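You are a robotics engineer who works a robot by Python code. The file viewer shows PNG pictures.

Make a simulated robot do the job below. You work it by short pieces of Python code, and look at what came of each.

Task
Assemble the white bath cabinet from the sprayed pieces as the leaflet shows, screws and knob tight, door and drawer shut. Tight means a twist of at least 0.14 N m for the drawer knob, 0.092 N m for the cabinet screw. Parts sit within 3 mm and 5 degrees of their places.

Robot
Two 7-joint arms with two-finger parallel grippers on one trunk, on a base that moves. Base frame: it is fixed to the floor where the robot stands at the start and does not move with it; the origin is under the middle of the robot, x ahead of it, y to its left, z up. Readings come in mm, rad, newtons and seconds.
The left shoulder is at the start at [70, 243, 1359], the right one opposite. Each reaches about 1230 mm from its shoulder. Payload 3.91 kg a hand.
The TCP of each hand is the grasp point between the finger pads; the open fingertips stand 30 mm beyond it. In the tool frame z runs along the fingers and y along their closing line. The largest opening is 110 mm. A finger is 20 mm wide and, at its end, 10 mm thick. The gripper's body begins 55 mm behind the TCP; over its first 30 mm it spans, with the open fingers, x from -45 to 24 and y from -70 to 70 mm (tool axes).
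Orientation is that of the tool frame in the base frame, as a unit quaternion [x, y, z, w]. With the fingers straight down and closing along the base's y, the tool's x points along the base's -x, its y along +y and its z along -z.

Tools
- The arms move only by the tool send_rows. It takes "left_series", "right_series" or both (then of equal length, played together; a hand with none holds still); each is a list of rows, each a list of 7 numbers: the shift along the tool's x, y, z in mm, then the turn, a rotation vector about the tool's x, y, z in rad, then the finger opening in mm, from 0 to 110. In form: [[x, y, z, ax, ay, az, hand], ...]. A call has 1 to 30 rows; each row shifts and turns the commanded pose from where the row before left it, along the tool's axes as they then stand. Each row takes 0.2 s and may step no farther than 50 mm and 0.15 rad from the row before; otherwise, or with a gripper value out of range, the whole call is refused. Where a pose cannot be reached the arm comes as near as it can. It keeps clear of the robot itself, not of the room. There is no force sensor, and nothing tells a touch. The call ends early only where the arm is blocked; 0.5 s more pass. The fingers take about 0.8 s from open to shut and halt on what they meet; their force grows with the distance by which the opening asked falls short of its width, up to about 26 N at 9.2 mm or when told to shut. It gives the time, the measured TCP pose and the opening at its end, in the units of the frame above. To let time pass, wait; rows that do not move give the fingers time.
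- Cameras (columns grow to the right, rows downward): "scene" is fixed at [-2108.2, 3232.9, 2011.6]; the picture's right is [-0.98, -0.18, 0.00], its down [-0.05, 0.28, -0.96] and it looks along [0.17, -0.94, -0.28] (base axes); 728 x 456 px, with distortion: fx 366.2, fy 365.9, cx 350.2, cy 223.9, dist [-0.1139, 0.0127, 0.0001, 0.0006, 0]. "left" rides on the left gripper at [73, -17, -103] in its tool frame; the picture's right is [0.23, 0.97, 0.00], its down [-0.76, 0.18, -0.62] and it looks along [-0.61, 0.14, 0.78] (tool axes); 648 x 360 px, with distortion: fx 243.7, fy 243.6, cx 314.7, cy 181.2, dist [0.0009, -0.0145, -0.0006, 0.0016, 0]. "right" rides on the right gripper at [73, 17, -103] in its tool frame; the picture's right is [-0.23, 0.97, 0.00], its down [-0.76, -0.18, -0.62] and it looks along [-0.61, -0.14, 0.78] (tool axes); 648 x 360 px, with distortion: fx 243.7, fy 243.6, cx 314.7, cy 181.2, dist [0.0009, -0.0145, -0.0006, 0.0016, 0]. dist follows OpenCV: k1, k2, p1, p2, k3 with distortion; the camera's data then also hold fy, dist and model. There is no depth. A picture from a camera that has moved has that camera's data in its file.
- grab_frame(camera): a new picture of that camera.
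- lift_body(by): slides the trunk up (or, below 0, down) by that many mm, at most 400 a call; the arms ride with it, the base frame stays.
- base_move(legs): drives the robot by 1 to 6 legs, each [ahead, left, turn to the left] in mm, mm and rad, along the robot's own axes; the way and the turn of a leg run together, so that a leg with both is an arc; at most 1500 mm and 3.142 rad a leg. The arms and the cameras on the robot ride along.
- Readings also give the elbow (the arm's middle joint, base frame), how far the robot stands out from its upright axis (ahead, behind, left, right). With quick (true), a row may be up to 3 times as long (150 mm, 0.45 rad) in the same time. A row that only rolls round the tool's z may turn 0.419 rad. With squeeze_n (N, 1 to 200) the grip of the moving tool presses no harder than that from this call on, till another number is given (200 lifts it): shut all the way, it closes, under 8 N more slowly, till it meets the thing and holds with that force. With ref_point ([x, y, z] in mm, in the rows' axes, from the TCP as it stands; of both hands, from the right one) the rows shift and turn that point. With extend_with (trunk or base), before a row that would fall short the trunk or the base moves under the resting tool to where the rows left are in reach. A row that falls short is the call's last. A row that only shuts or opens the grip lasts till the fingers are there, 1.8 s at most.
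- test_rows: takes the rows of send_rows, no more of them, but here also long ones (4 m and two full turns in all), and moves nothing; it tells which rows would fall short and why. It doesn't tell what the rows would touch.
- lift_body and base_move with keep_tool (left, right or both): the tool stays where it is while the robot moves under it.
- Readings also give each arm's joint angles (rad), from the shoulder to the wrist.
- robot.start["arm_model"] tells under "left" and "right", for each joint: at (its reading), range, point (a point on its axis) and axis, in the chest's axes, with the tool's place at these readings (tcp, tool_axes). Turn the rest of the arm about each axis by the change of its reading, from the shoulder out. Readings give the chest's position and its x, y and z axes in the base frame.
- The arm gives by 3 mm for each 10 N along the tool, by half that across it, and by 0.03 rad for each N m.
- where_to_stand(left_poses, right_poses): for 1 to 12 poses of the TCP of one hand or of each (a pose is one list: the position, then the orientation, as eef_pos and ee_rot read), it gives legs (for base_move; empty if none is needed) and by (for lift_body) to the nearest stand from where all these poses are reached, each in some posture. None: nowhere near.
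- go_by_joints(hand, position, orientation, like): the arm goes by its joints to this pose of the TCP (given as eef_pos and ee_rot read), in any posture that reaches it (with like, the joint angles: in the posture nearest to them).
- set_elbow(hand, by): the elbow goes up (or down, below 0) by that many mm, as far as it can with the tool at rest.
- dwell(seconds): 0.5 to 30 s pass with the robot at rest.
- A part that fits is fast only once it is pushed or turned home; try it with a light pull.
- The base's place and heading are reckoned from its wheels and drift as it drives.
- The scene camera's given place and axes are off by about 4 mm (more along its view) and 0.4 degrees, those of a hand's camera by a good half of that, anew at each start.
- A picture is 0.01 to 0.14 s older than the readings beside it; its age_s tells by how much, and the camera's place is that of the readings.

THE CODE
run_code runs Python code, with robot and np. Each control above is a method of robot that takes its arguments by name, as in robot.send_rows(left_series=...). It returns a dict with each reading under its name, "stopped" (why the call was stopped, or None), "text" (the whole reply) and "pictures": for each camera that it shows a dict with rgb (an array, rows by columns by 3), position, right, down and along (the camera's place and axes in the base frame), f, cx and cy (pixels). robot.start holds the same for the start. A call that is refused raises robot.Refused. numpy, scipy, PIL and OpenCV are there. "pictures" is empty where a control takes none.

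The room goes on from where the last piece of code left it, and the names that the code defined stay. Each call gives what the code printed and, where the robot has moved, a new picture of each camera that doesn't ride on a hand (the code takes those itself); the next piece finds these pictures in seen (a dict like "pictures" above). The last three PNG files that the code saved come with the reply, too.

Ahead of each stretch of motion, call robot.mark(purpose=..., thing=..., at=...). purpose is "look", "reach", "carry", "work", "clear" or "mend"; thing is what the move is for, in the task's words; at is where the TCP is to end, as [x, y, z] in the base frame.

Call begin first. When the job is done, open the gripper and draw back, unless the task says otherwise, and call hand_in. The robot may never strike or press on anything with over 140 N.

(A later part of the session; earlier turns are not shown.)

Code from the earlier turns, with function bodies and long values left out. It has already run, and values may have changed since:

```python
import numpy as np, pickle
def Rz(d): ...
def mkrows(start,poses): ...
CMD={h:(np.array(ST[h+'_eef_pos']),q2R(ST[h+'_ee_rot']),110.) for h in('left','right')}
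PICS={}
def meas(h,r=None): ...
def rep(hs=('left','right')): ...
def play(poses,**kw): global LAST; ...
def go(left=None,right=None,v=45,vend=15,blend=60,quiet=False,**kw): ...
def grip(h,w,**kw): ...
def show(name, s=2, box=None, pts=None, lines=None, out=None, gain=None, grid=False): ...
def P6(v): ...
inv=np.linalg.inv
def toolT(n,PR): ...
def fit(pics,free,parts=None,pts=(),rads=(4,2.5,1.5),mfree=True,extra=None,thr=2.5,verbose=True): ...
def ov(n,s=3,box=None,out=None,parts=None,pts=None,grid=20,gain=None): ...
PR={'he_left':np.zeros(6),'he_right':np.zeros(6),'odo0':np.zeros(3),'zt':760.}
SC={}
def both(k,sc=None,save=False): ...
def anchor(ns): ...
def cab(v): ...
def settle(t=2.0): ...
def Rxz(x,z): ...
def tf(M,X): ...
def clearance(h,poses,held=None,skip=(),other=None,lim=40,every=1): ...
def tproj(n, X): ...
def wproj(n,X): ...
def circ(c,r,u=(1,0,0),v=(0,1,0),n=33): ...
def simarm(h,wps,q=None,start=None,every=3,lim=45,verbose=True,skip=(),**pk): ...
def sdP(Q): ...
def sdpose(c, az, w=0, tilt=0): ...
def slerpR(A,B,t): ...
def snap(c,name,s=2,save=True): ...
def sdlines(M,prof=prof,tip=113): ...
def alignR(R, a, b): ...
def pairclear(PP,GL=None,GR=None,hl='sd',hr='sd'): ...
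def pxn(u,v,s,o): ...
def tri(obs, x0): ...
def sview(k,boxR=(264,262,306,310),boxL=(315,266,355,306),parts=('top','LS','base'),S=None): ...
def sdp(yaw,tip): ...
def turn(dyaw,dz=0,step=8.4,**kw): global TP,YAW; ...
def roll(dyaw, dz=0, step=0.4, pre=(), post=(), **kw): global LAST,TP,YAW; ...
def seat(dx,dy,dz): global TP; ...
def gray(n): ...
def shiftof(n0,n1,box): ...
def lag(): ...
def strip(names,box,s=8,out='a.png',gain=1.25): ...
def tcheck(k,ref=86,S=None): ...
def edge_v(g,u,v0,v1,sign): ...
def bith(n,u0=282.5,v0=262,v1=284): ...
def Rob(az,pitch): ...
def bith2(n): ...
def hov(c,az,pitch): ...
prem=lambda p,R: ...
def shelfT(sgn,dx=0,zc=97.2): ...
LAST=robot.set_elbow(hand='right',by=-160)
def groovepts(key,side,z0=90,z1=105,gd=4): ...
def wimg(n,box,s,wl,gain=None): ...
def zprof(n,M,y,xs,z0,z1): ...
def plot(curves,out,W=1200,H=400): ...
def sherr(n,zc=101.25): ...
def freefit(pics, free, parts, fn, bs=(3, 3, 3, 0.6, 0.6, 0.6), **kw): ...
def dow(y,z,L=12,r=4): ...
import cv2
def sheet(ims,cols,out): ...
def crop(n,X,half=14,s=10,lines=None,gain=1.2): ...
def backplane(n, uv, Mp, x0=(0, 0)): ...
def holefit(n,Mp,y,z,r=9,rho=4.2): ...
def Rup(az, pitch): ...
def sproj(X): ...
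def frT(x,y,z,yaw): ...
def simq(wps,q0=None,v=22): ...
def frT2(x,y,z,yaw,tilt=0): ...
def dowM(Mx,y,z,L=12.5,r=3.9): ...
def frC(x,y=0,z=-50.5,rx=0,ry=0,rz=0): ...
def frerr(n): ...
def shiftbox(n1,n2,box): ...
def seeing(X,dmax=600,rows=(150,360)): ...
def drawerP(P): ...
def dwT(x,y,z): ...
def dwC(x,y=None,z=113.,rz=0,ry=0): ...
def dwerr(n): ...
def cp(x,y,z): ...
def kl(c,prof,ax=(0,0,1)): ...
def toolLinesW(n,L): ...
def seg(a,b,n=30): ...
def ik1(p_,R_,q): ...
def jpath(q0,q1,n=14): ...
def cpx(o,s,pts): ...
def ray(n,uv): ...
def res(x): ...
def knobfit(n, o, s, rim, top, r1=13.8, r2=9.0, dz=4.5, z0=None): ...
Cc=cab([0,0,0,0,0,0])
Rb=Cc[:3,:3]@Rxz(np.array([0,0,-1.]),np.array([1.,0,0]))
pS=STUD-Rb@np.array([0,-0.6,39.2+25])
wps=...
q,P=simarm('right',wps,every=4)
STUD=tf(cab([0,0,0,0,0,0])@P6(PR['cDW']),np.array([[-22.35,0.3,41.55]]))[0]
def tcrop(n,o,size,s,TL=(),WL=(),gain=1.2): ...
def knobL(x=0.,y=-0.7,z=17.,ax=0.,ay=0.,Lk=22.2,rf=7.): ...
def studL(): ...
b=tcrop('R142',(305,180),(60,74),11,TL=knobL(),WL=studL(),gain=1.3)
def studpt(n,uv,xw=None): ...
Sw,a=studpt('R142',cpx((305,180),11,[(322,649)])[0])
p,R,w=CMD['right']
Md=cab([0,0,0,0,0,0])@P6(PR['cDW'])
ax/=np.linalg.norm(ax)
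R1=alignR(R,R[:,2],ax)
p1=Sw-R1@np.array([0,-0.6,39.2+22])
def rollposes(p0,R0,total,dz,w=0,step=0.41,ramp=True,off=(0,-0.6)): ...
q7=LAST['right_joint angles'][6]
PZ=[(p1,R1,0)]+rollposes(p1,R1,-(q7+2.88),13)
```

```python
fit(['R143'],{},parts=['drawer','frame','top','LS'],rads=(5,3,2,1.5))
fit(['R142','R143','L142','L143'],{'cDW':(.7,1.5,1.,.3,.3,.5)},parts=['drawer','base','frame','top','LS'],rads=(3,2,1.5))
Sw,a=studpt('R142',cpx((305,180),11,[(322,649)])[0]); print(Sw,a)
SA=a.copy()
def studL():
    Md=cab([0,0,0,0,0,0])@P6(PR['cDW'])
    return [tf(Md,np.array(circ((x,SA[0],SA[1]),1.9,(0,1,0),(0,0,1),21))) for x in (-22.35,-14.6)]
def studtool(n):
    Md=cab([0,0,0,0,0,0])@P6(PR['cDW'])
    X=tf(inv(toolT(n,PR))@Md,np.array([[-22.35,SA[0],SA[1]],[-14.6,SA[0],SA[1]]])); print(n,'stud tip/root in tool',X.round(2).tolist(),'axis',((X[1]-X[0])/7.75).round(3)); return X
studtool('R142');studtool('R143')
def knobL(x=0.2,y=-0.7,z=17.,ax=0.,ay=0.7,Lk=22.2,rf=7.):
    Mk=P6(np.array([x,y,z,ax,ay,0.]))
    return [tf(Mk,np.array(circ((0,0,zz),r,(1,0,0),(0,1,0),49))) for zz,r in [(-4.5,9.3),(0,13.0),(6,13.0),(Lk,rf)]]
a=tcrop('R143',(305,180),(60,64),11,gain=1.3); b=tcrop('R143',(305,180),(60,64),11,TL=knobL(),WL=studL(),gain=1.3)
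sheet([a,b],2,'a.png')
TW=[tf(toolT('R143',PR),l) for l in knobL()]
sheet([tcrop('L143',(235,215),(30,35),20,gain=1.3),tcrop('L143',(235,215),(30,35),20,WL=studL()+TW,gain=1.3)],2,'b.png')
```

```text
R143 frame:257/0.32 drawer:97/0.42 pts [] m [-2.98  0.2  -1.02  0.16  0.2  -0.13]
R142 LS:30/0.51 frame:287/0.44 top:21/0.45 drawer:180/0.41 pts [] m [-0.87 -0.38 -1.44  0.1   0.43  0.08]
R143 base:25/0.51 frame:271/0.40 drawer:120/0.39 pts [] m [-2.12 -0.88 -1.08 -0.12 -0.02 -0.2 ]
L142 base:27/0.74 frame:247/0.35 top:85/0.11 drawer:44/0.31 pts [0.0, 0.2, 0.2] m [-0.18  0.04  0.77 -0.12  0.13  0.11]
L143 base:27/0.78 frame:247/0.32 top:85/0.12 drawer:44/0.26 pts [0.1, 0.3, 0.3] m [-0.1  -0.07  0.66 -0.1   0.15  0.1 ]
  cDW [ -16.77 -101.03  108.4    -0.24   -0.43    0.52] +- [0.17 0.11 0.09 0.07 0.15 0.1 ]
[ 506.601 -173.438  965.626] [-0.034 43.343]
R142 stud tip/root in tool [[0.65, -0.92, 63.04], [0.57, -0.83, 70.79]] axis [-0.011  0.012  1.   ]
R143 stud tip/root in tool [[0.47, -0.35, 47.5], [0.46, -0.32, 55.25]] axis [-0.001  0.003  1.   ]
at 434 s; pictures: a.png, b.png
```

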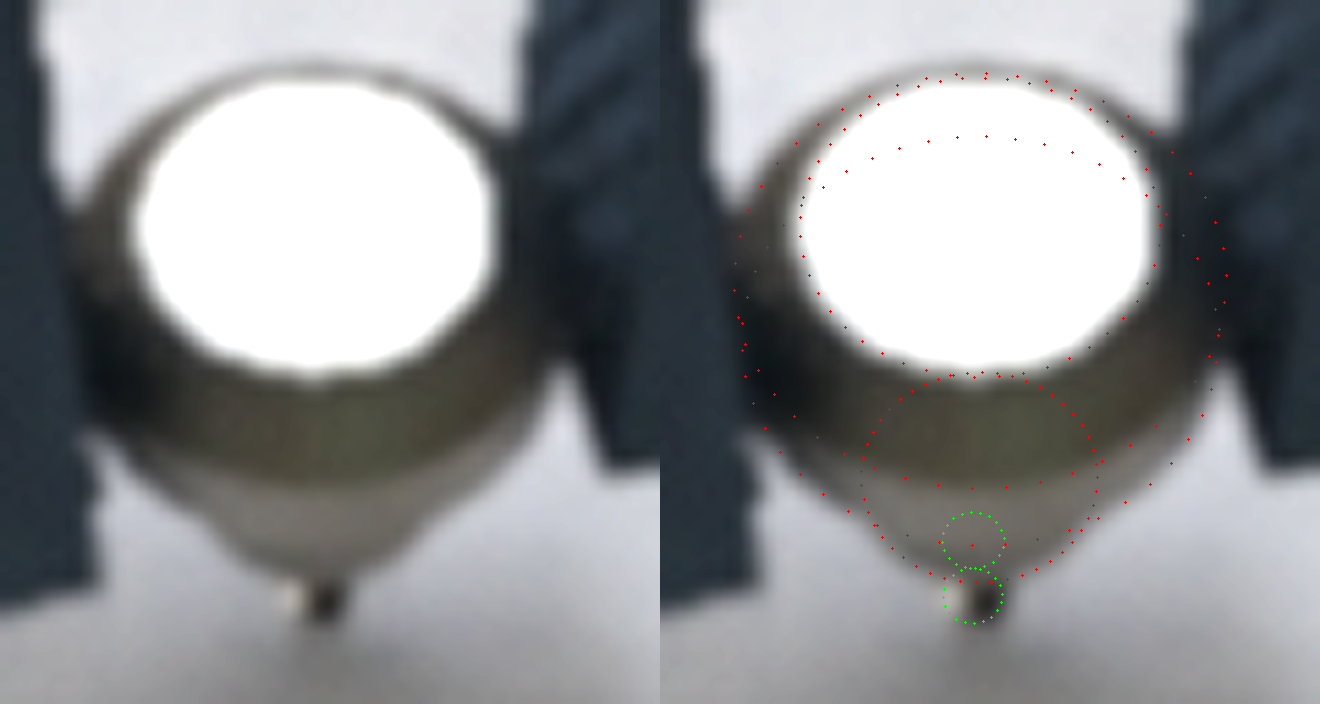

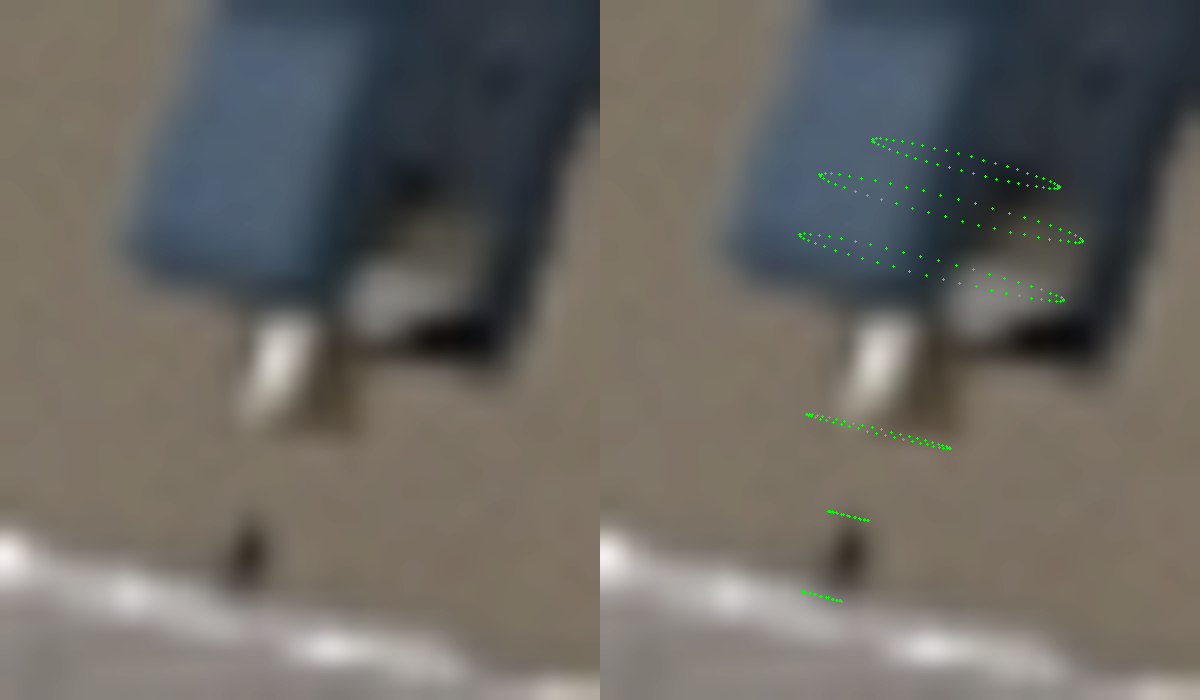

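```python
robot.mark(purpose='work',thing='drawer knob',at=[472,-173,965])
p,R,w=CMD['right']
m0=meas('right')[0]
go(right=[(p+R@np.array([0,0.3,11.0]),R,0)],v=4,vend=2)
settle(1.0)
both(144)
print(meas('right')[0]-m0)
def kcheck(k,save=True):
    n='R%d'%k
    fit([n],{},parts=['drawer','frame','top','LS'],rads=(5,3,2,1.5))
    X=studtool(n)
    print('gap foot-panel (knob fixed in hand)',round(X[1][2]-39.2,2))
    a=tcrop(n,(305,180),(60,64),10,gain=1.3); b=tcrop('L%d'%k,(232,215),(30,32),20,gain=1.3)
    sheet([a,b],2,'a.png')
kcheck(144)
```

```text
right pos [ 469.2 -175.8  966.7] err [-0.8 -3.   0.8] rot err deg [-0.39 -0.15 -0.04] w 25.9 j [1.063, 1.326, -2.11, 1.806, -1.237, -1.14, -2.859] elb [49.6, -350.3, 1381.2]
t 435.0 stopped None trunk [-924.0, 16.0] base [-141.7, 409.8, -0.02]
[10.1  0.6  2.5]
R144 frame:284/0.29 drawer:125/0.33 pts [] m [-1.68 -0.14 -0.15 -0.06  0.26  0.11]
R144 stud tip/root in tool [[1.07, -0.71, 37.26], [1.03, -0.66, 45.01]] axis [-0.006  0.007  1.   ]
gap foot-panel (knob fixed in hand) 5.81
at 435 s; pictures: scene, a.png
```

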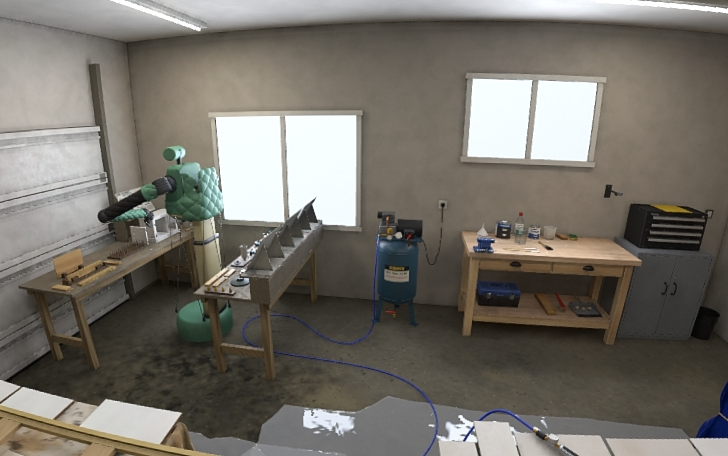

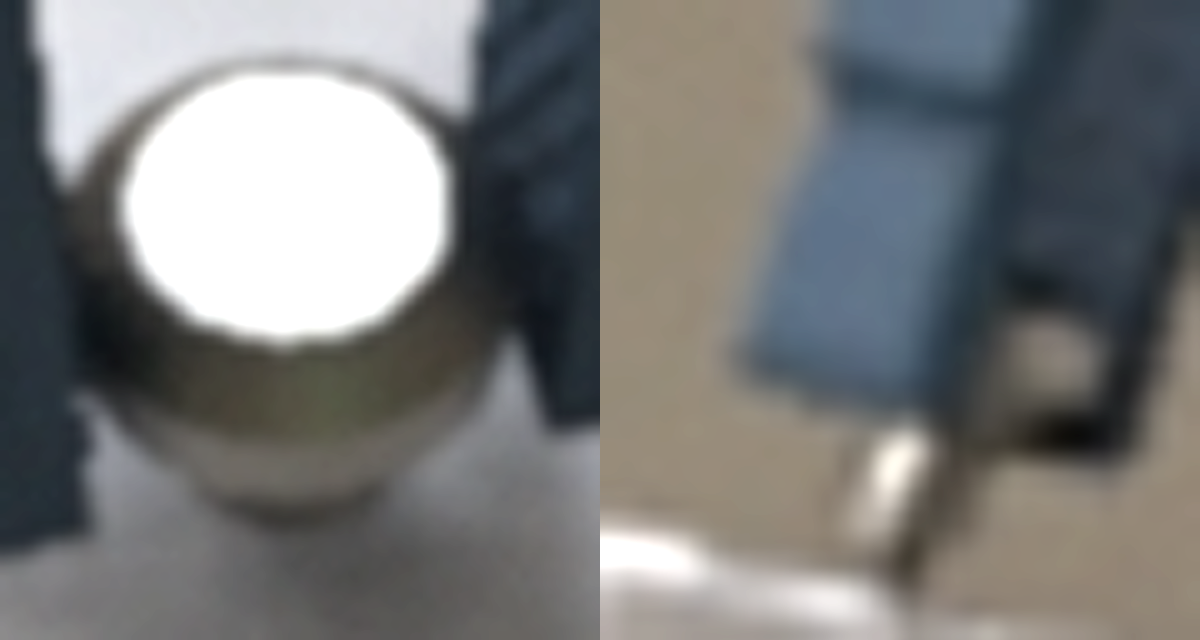

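```python
print(shiftbox('R143','R144',(314,182,354,218)))
def rlag():
    p,R,w=CMD['right']; pm,Rm,wm=meas('right')
    rv=np.degrees(cv2.Rodrigues(Rm.T@R)[0].ravel()); return rv.round(2),(R.T@(p-pm)).round(2),wm
print(rlag())
p,R,w=CMD['right']
q7=LAST['right_joint angles'][6]
m0=meas('right')[0]
play({'right':rollposes(p,R,2.9-q7,2.6)}); rep(('right',))
print(rlag(),meas('right')[0]-m0)
settle(1.0)
both(145)
kcheck(145)
print(shiftbox('R144','R145',(314,182,354,218)))
```

```text
(0.04, -0.05, 0.999)
(array([0.07, 0.13, 0.39]), array([2.63, 1.56, 0.85]), 25.9)
right pos [ 473.  -174.7  964.8] err [ 0.4 -1.9 -1.1] rot err deg [-0.22 -0.29 -0.05] w 25.9 j [0.855, 1.346, -1.857, 1.805, -1.265, -1.086, 2.882] elb [29.0, -349.1, 1366.9]
t 438.6 stopped None trunk [-924.0, 16.0] base [-141.7, 409.7, -0.02]
(array([0.02, 0.29, 0.22]), array([-0.6 ,  2.07, -0.35]), 25.9) [ 3.8  1.1 -1.9]
R145 LS:1/0.41 frame:349/0.23 drawer:261/0.38 pts [] m [-2.   -1.6  -1.14 -0.19 -0.01 -0.23]
R145 stud tip/root in tool [[0.4, -0.2, 34.0], [0.39, -0.17, 41.75]] axis [-0.001  0.004  1.   ]
gap foot-panel (knob fixed in hand) 2.55
(0.21, 0.84, 0.588)
at 439 s; pictures: scene, a.png
```

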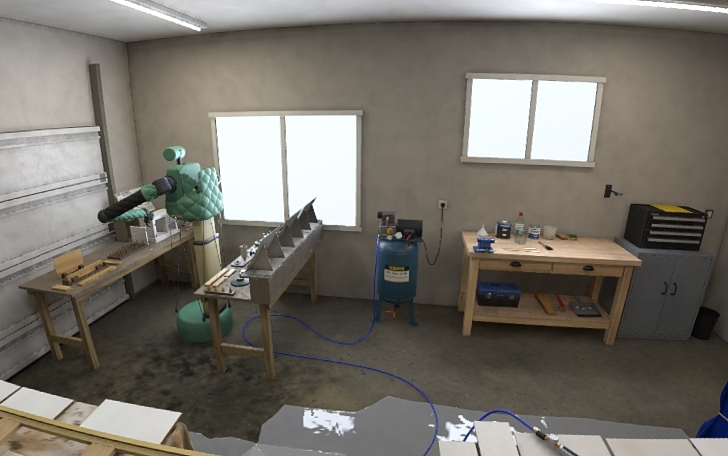

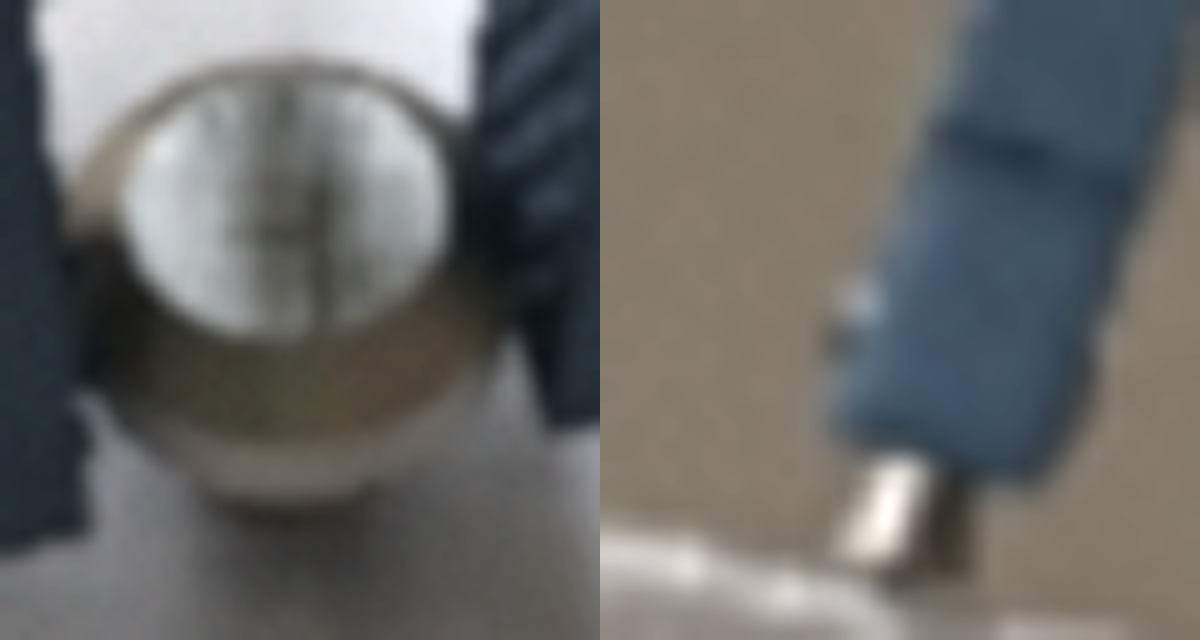

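```python
p,R,w=CMD['right']
m0=meas('right')[0]
go(right=[(p+R[:,2]*3.0,R,0)],v=2,vend=2)
print(rlag(),meas('right')[0]-m0)
settle(1.0)
both(146)
kcheck(146)
print(shiftbox('R145','R146',(314,182,354,218)))
```

```text
right pos [ 473.2 -174.6  964.6] err [-2.4 -1.8 -1.3] rot err deg [-0.05 -0.37 -0.06] w 26.1 j [0.855, 1.342, -1.855, 1.801, -1.265, -1.084, 2.882] elb [30.9, -350.4, 1366.4]
t 439.2 stopped None trunk [-924.0, 16.0] base [-141.7, 409.7, -0.02]
(array([0.03, 0.37, 0.05]), array([-0.82,  2.03,  2.45]), 26.1) [ 0.2  0.1 -0.2]
R146 frame:355/0.22 drawer:259/0.35 pts [] m [-2.08 -1.58 -1.26 -0.15 -0.04 -0.15]
R146 stud tip/root in tool [[0.27, -0.26, 33.86], [0.27, -0.23, 41.61]] axis [-0.     0.005  1.   ]
gap foot-panel (knob fixed in hand) 2.41
(0.01, -0.05, 0.996)
at 439 s; pictures: scene, a.png
```

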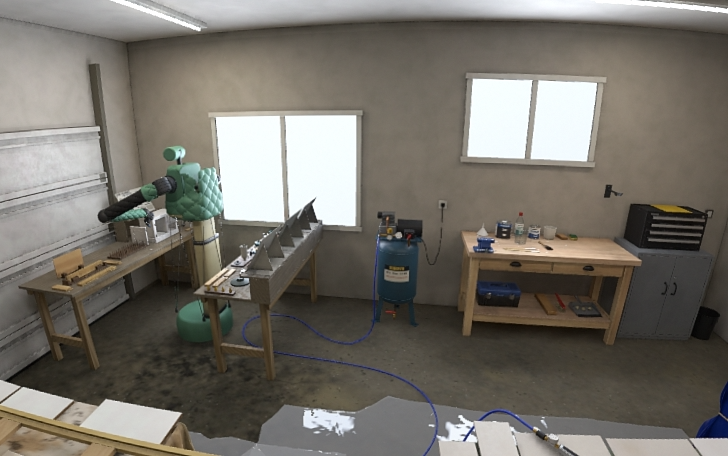

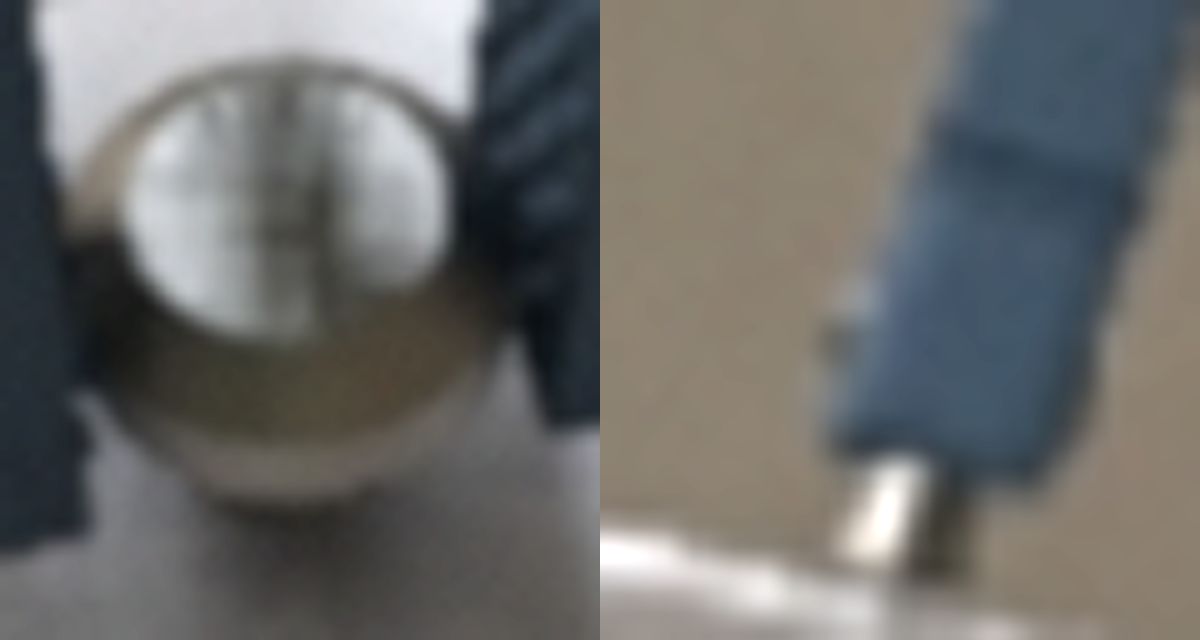

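```python
p,R,w=CMD['right']
m0=meas('right')[0]
go(right=[(p-R[:,2]*5.5,R,0)],v=3,vend=2)
print(rlag(),meas('right')[0]-m0)
settle(1.0)
both(147)
print('panel',shiftbox('L146','L147',(262,240,286,262)),'finger',shiftbox('L146','L147',(240,220,262,240)),'cab',shiftbox('L146','L147',(310,266,342,290)))
print('knob in hand',shiftbox('R146','R147',(314,182,354,218)))
sheet([tcrop('L146',(225,215),(65,50),10,gain=1.3),tcrop('L147',(225,215),(65,50),10,gain=1.3)],2,'a.png')
```

```text
right pos [ 470.9 -176.   965.6] err [ 0.8 -3.2 -0.3] rot err deg [-0.38 -0.29 -0.05] w 25.8 j [0.852, 1.347, -1.855, 1.806, -1.269, -1.086, 2.882] elb [27.8, -351.3, 1367.7]
t 440.3 stopped None trunk [-924.0, 16.0] base [-141.6, 409.8, -0.018]
(array([0.02, 0.29, 0.39]), array([ 0.49,  3.13, -0.75]), 25.8) [-2.3 -1.4  1. ]
panel (0.33, -0.63, 0.901) finger (0.0, -1.18, 0.983) cab (-0.07, -0.51, 0.971)
knob in hand (-0.07, -0.04, 0.994)
at 440 s; pictures: scene, a.png
```

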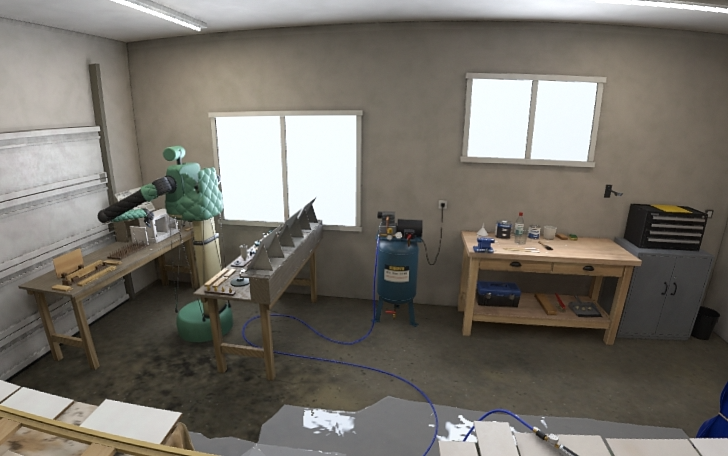

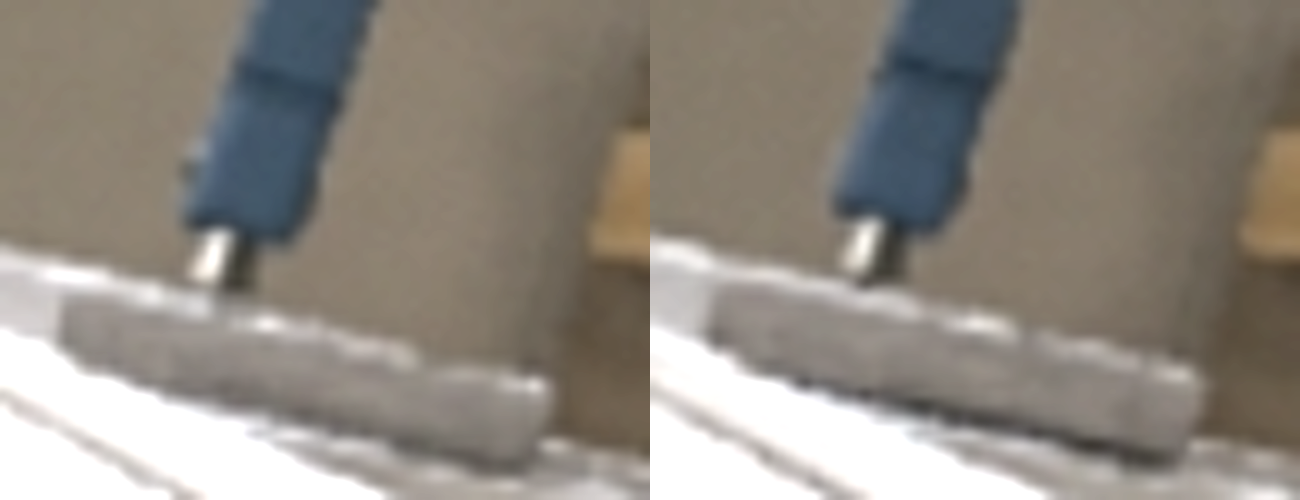

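```python
p,R,w=CMD['right']
q7=LAST['right_joint angles'][6]
grip('right',40)
play({'right':rollposes(p,R,-(q7+2.88),0.0,w=40)}); rep(('right',))
settle(1.0)
both(148)
kcheck(148)
a=tcrop('R148',(295,175),(80,70),8,gain=1.3,TL=knobL(x=0,y=-0.6,z=17.,ay=0))
sheet([a],1,'b.png')
```

```text
right pos [ 470.5 -176.3  965.4] err [ 0.4 -3.5 -0.5] rot err deg [-0.13 -0.22  0.04] w 39.9 j [0.852, 1.347, -1.854, 1.805, -1.269, -1.084, 2.882] elb [27.8, -351.3, 1367.7]
t 441.2 stopped None trunk [-924.0, 16.0] base [-141.7, 409.8, -0.02]
right pos [ 471.2 -176.   964. ] err [ 1.1 -3.2 -1.9] rot err deg [-0.26 -0.19 -0.14] w 39.9 j [1.047, 1.321, -2.093, 1.799, -1.237, -1.141, -2.864] elb [51.7, -349.0, 1385.6]
t 444.8 stopped None trunk [-924.0, 16.0] base [-141.7, 409.8, -0.02]
R148 frame:291/0.28 drawer:103/0.77 pts [] m [-2.11 -1.21 -0.54  0.02  0.42  0.09]
R148 stud tip/root in tool [[-0.04, -0.41, 35.72], [-0.09, -0.34, 43.47]] axis [-0.008  0.008  1.   ]
gap foot-panel (knob fixed in hand) 4.27
at 445 s; pictures: scene, a.png, b.png
```

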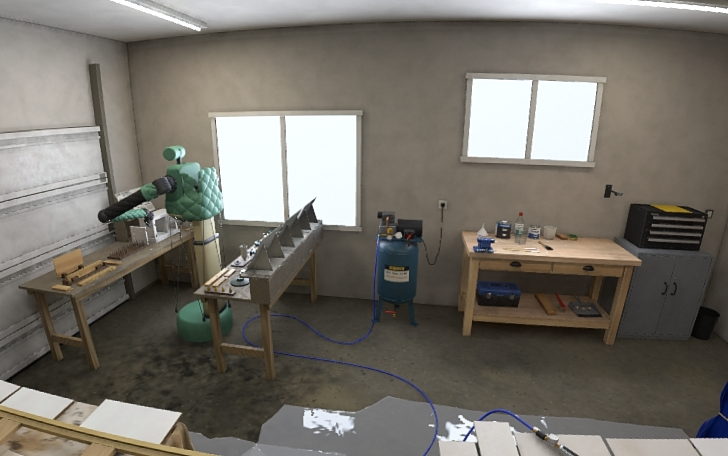

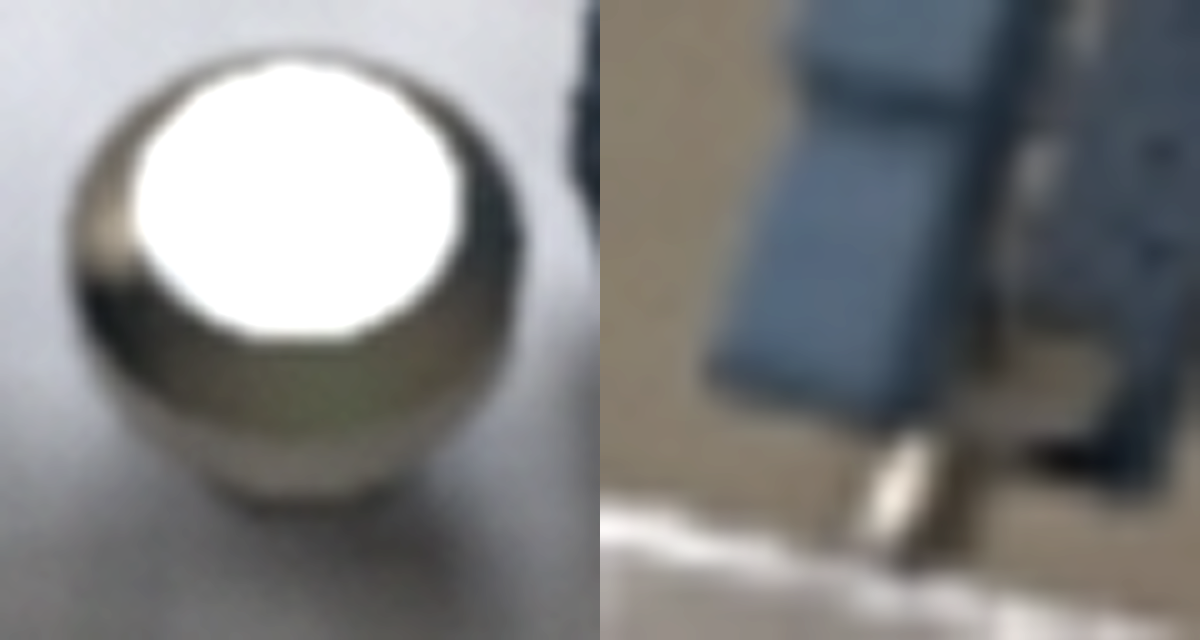

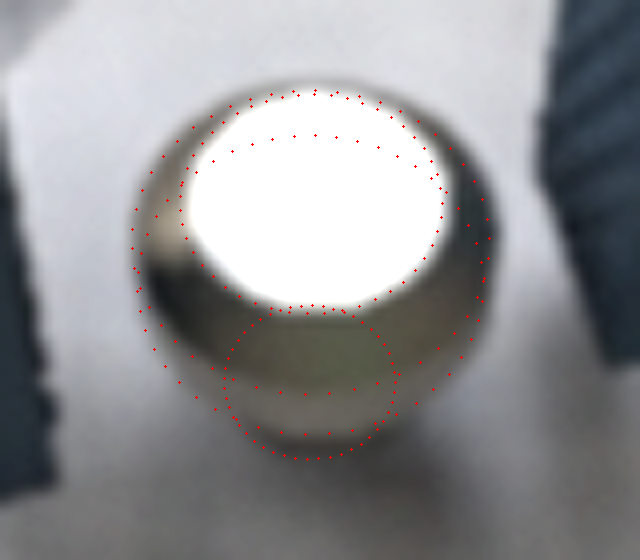

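```python
grip('right',0,squeeze_n=14)
p,R,w=CMD['right']
m0=meas('right')[0]
play({'right':rollposes(p,R,3.2,4.2)})
print(rlag(),meas('right')[0]-m0,LAST['right_joint angles'][6])
settle(1.0)
both(149)
def kcheck2(k):
    n='R%d'%k
    PR['cDW%d'%k]=PR['cDW'].copy()
    for nn in (n,'L%d'%k): SC[nn]['drawer']=('on','base0','cDW%d'%k)
    fit([n],{},parts=['frame','top','LS','drawer'],rads=(5,3,2),verbose=False)
    fit([n,'L%d'%k],{'cDW%d'%k:(1.5,1.5,1.5,2.,.4,.6)},parts=['drawer','frame','top','LS','base'],rads=(4,3,2,1.5))
    Md=cab([0,0,0,0,0,0])@P6(PR['cDW%d'%k])
    X=tf(inv(toolT(n,PR))@Md,np.array([[-14.6,SA[0],SA[1]]]))[0]; print('panel in tool',X.round(2))
    ov(n,2,out='a.png'); sheet([tcrop(n,(305,180),(60,64),10,gain=1.3,TL=knobL(x=0,y=-0.6,ay=0)),tcrop('L%d'%k,(232,215),(30,32),20,gain=1.3)],2,'b.png')
kcheck2(149)
```

```text
right pos [ 471.3 -176.3  963.7] err [ 1.2 -3.5 -2.2] rot err deg [-0.04 -0.22 -0.07] w 25.5 j [1.045, 1.321, -2.091, 1.799, -1.237, -1.141, -2.859] elb [51.7, -349.0, 1385.6]
t 446.0 stopped None trunk [-924.0, 16.0] base [-141.7, 409.7, -0.02]
(array([-0.29, -0.39, -0.06]), array([-0.04, -3.15,  0.85]), 25.5) [ 2.2  1.3 -0.1] 0.335
R149 base:31/0.99 LS:6/1.62 frame:157/0.22 drawer:121/0.13 pts [0.2] m [ 0.51  2.45 -0.6   0.33 -0.25  0.  ]
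L149 base:27/0.65 frame:247/0.38 top:85/0.13 drawer:43/0.32 pts [0.1, 0.1, 0.1] m [-0.06 -0.14  0.59 -0.15  0.11  0.11]
  cDW149 [ -17.05 -101.11  109.51    0.2    -0.32    0.33] +- [0.22 0.14 0.19 0.13 0.24 0.14]
panel in tool [ 1.15 -1.36 39.81]
at 448 s; pictures: scene, a.png, b.png
```

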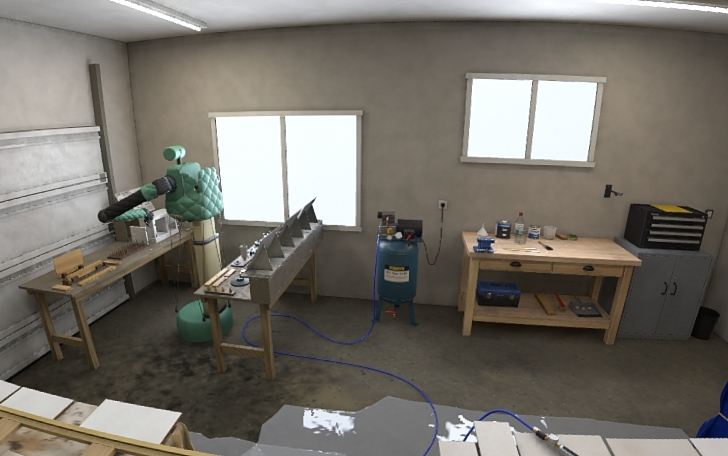

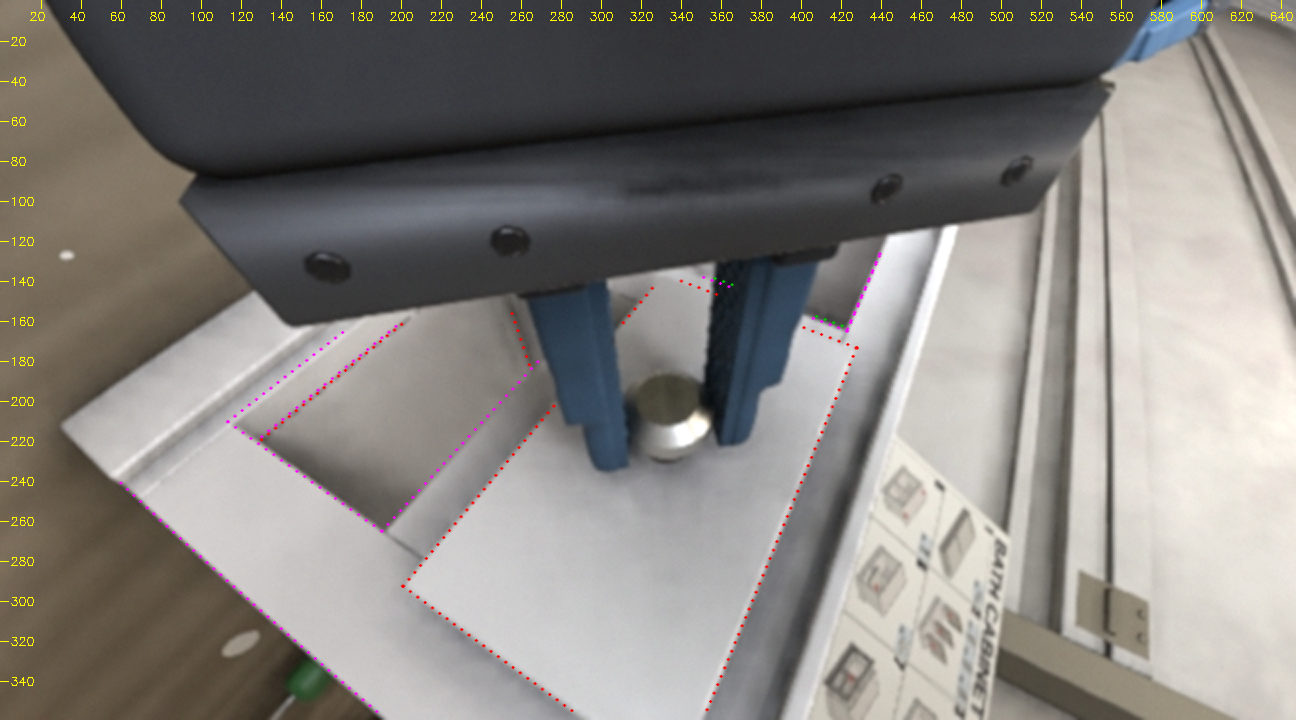

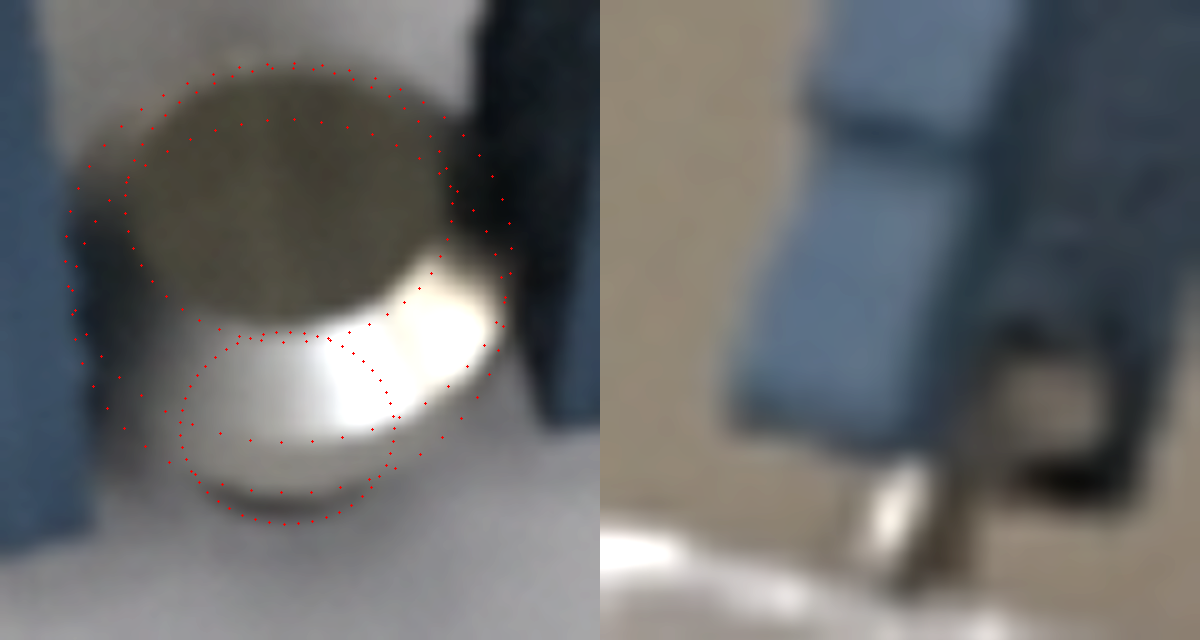

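```python
p,R,w=CMD['right']
play({'right':rollposes(p,R,1.4,0.6)})
print(rlag(),LAST['right_joint angles'][6])
settle(1.0)
both(150)
kcheck2(150)
```

```text
(array([-0.2 , -0.13,  0.14]), array([-2.67, -0.08,  1.05]), 25.5) 1.719
R150 base:56/0.21 LS:38/0.38 frame:365/0.41 top:1/1.02 drawer:182/0.34 pts [] m [-0.91 -0.91 -0.23  0.19  0.06 -0.13]
L150 base:27/0.68 frame:248/0.37 top:85/0.11 drawer:43/0.39 pts [0.1, 0.3, 0.3] m [-0.08 -0.03  0.46 -0.13  0.15  0.08]
  cDW150 [-16.4  -99.34 110.11  -0.16  -0.37   0.56] +- [0.28 0.14 0.11 0.09 0.23 0.14]
panel in tool [-1.67 -1.97 41.51]
at 450 s; pictures: scene, a.png, b.png
```

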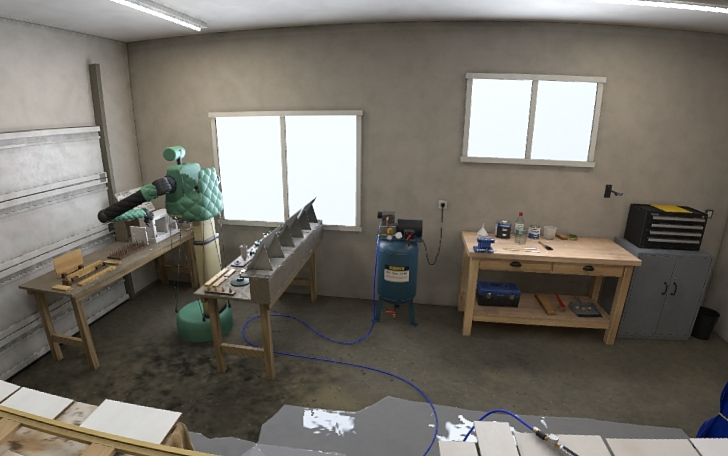

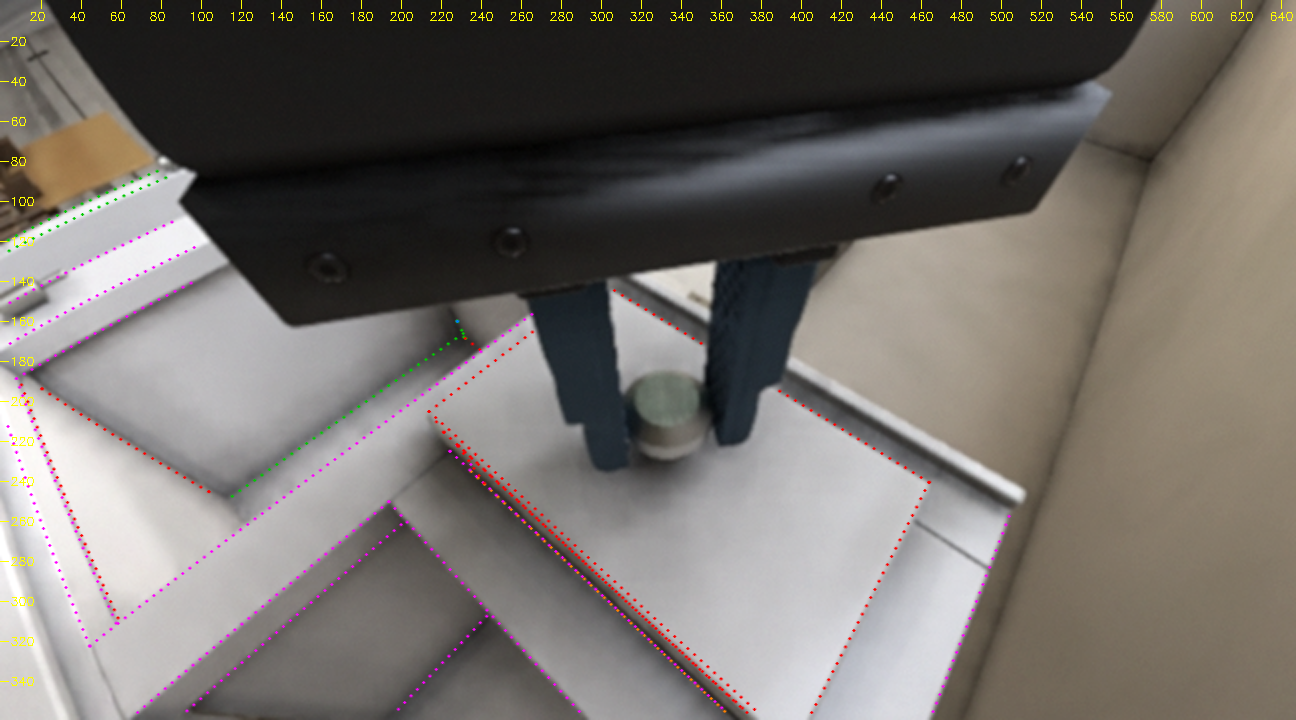

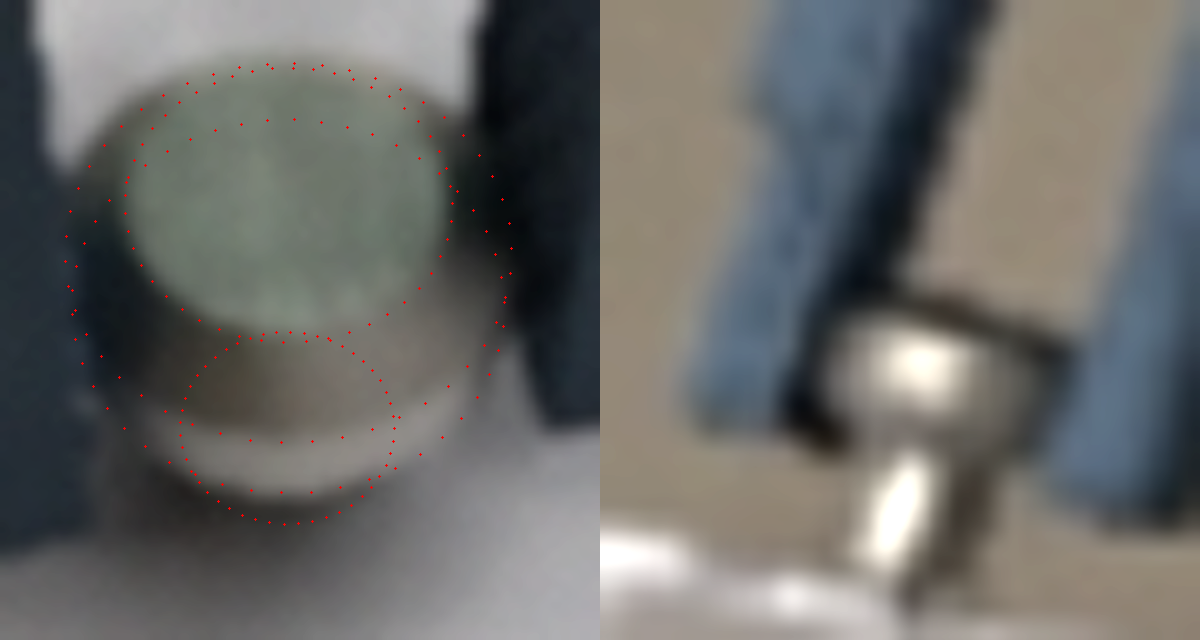

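```python
p,R,w=CMD['right']
play({'right':rollposes(p,R,1.17,0.4)})
print(rlag(),LAST['right_joint angles'][6])
settle(1.0)
both(151)
kcheck2(151)
```

```text
(array([-0.01,  0.05,  0.03]), array([-1.31,  2.07,  1.15]), 25.5) 2.889
R151 frame:329/0.20 drawer:263/0.25 pts [] m [-2.03 -1.43 -0.96 -0.02  0.03 -0.06]
L151 base:25/0.67 frame:248/0.39 top:84/0.11 drawer:45/0.19 pts [0.1, 0.1, 0.1] m [-0.12 -0.05  0.74 -0.15  0.1   0.15]
  cDW151 [ -17.29 -100.38  108.02    0.07   -0.47    0.42] +- [0.25 0.16 0.1  0.09 0.2  0.14]
panel in tool [-0.25 -0.57 39.78]
at 451 s; pictures: scene, a.png, b.png
```

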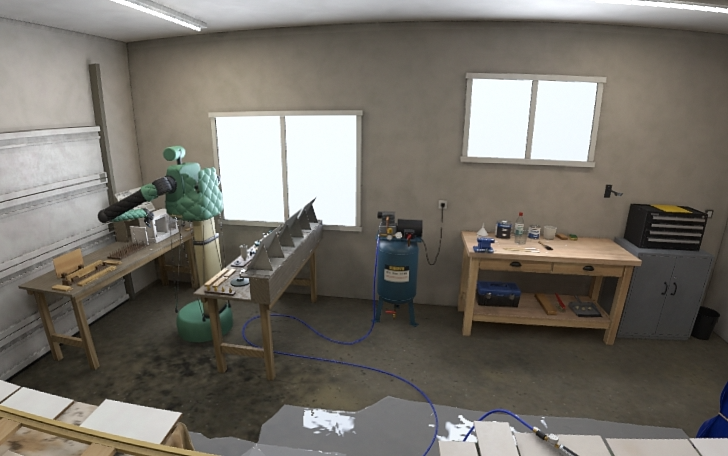

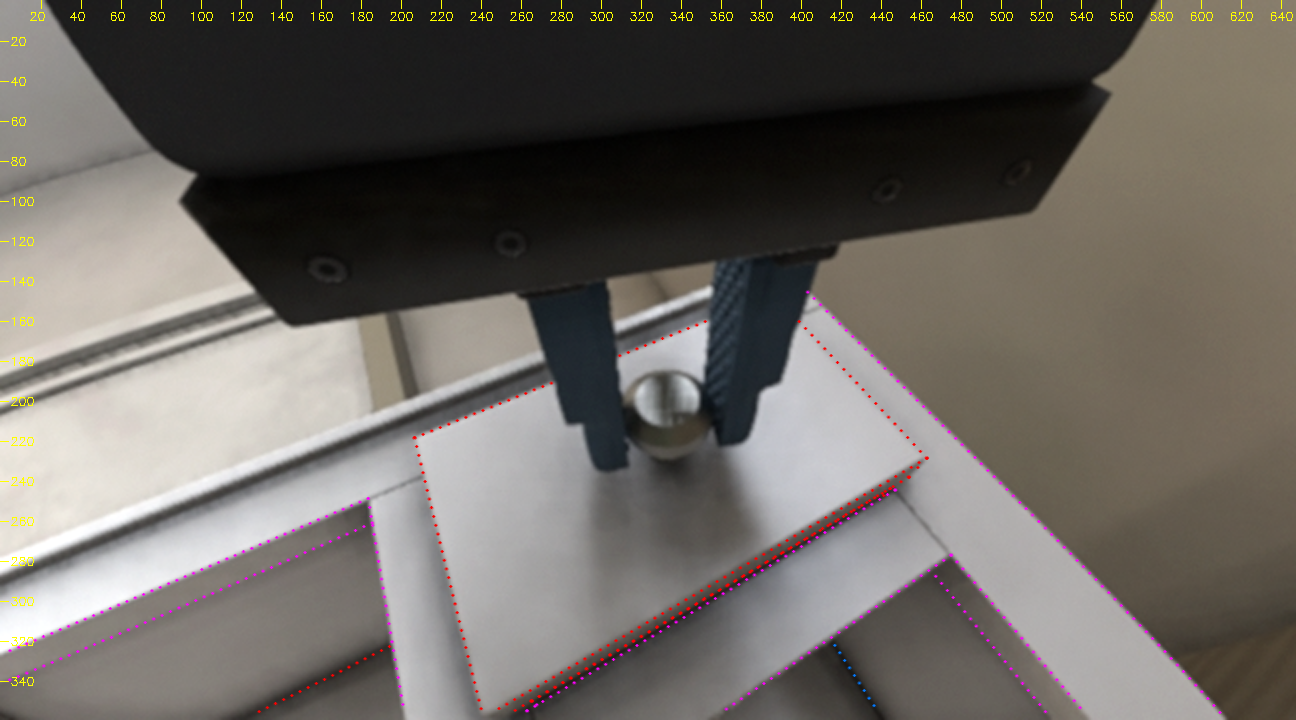

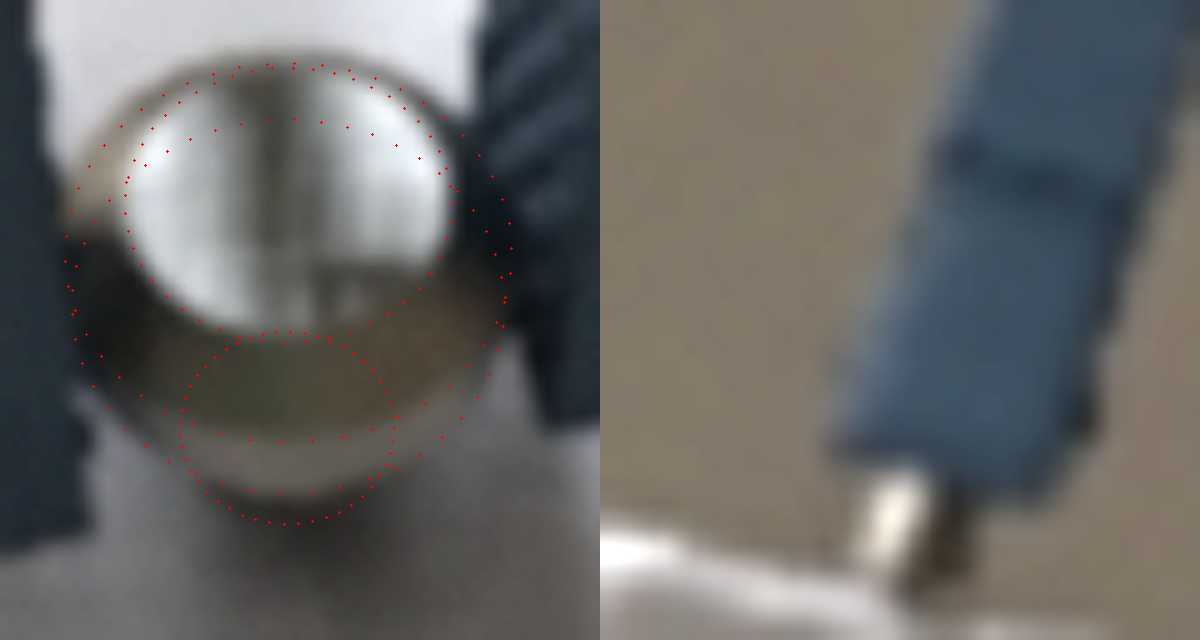

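```python
p,R,w=CMD['right']
q7=LAST['right_joint angles'][6]
grip('right',38)
play({'right':rollposes(p,R,-(q7+2.7),-0.5,w=38)})
grip('right',0,squeeze_n=14)
p,R,w=CMD['right']
print(rlag())
play({'right':rollposes(p,R,2.3,1.2)})
print(rlag(),LAST['right_joint angles'][6])
settle(1.0)
both(152)
kcheck2(152)
```

```text
right pos [ 476.5 -175.7  965. ] err [ 1.2 -2.9 -0.9] rot err deg [-0.27 -0.54 -0.01] w 37.9 j [0.822, 1.34, -1.817, 1.796, -1.272, -1.079, 2.889] elb [25.8, -350.3, 1363.7]
t 451.9 stopped None trunk [-924.0, 16.0] base [-141.7, 409.7, -0.02]
right pos [ 476.4 -176.3  964.4] err [ 1.6 -3.5 -1.5] rot err deg [-0.07 -0.23  0.1 ] w 26.0 j [1.068, 1.316, -2.11, 1.796, -1.234, -1.138, -2.674] elb [54.0, -348.4, 1382.0]
t 456.4 stopped None trunk [-924.0, 16.0] base [-141.7, 409.7, -0.02]
(array([0.24, 0.05, 0.07]), array([ 1.96,  3.23, -1.55]), 26.0)
(array([ 0.02, -0.12, -0.12]), array([ 1.98, -3.81, -0.75]), 26.0) -0.386
R152 base:17/0.18 LS:24/0.42 frame:264/0.54 top:118/0.13 drawer:210/0.34 pts [0.0, 0.2] m [ 0.1   1.98 -0.55  0.02  0.06 -0.06]
L152 base:26/0.68 frame:245/0.38 top:84/0.11 drawer:43/0.34 pts [0.1, 0.2, 0.2] m [-0.06 -0.1   0.62 -0.11  0.14  0.1 ]
  cDW152 [ -16.96 -100.79  109.34    0.04    0.35    0.09] +- [0.21 0.15 0.15 0.09 0.2  0.15]
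panel in tool [ 2.78 -0.72 37.68]
at 458 s; pictures: scene, a.png, b.png
```

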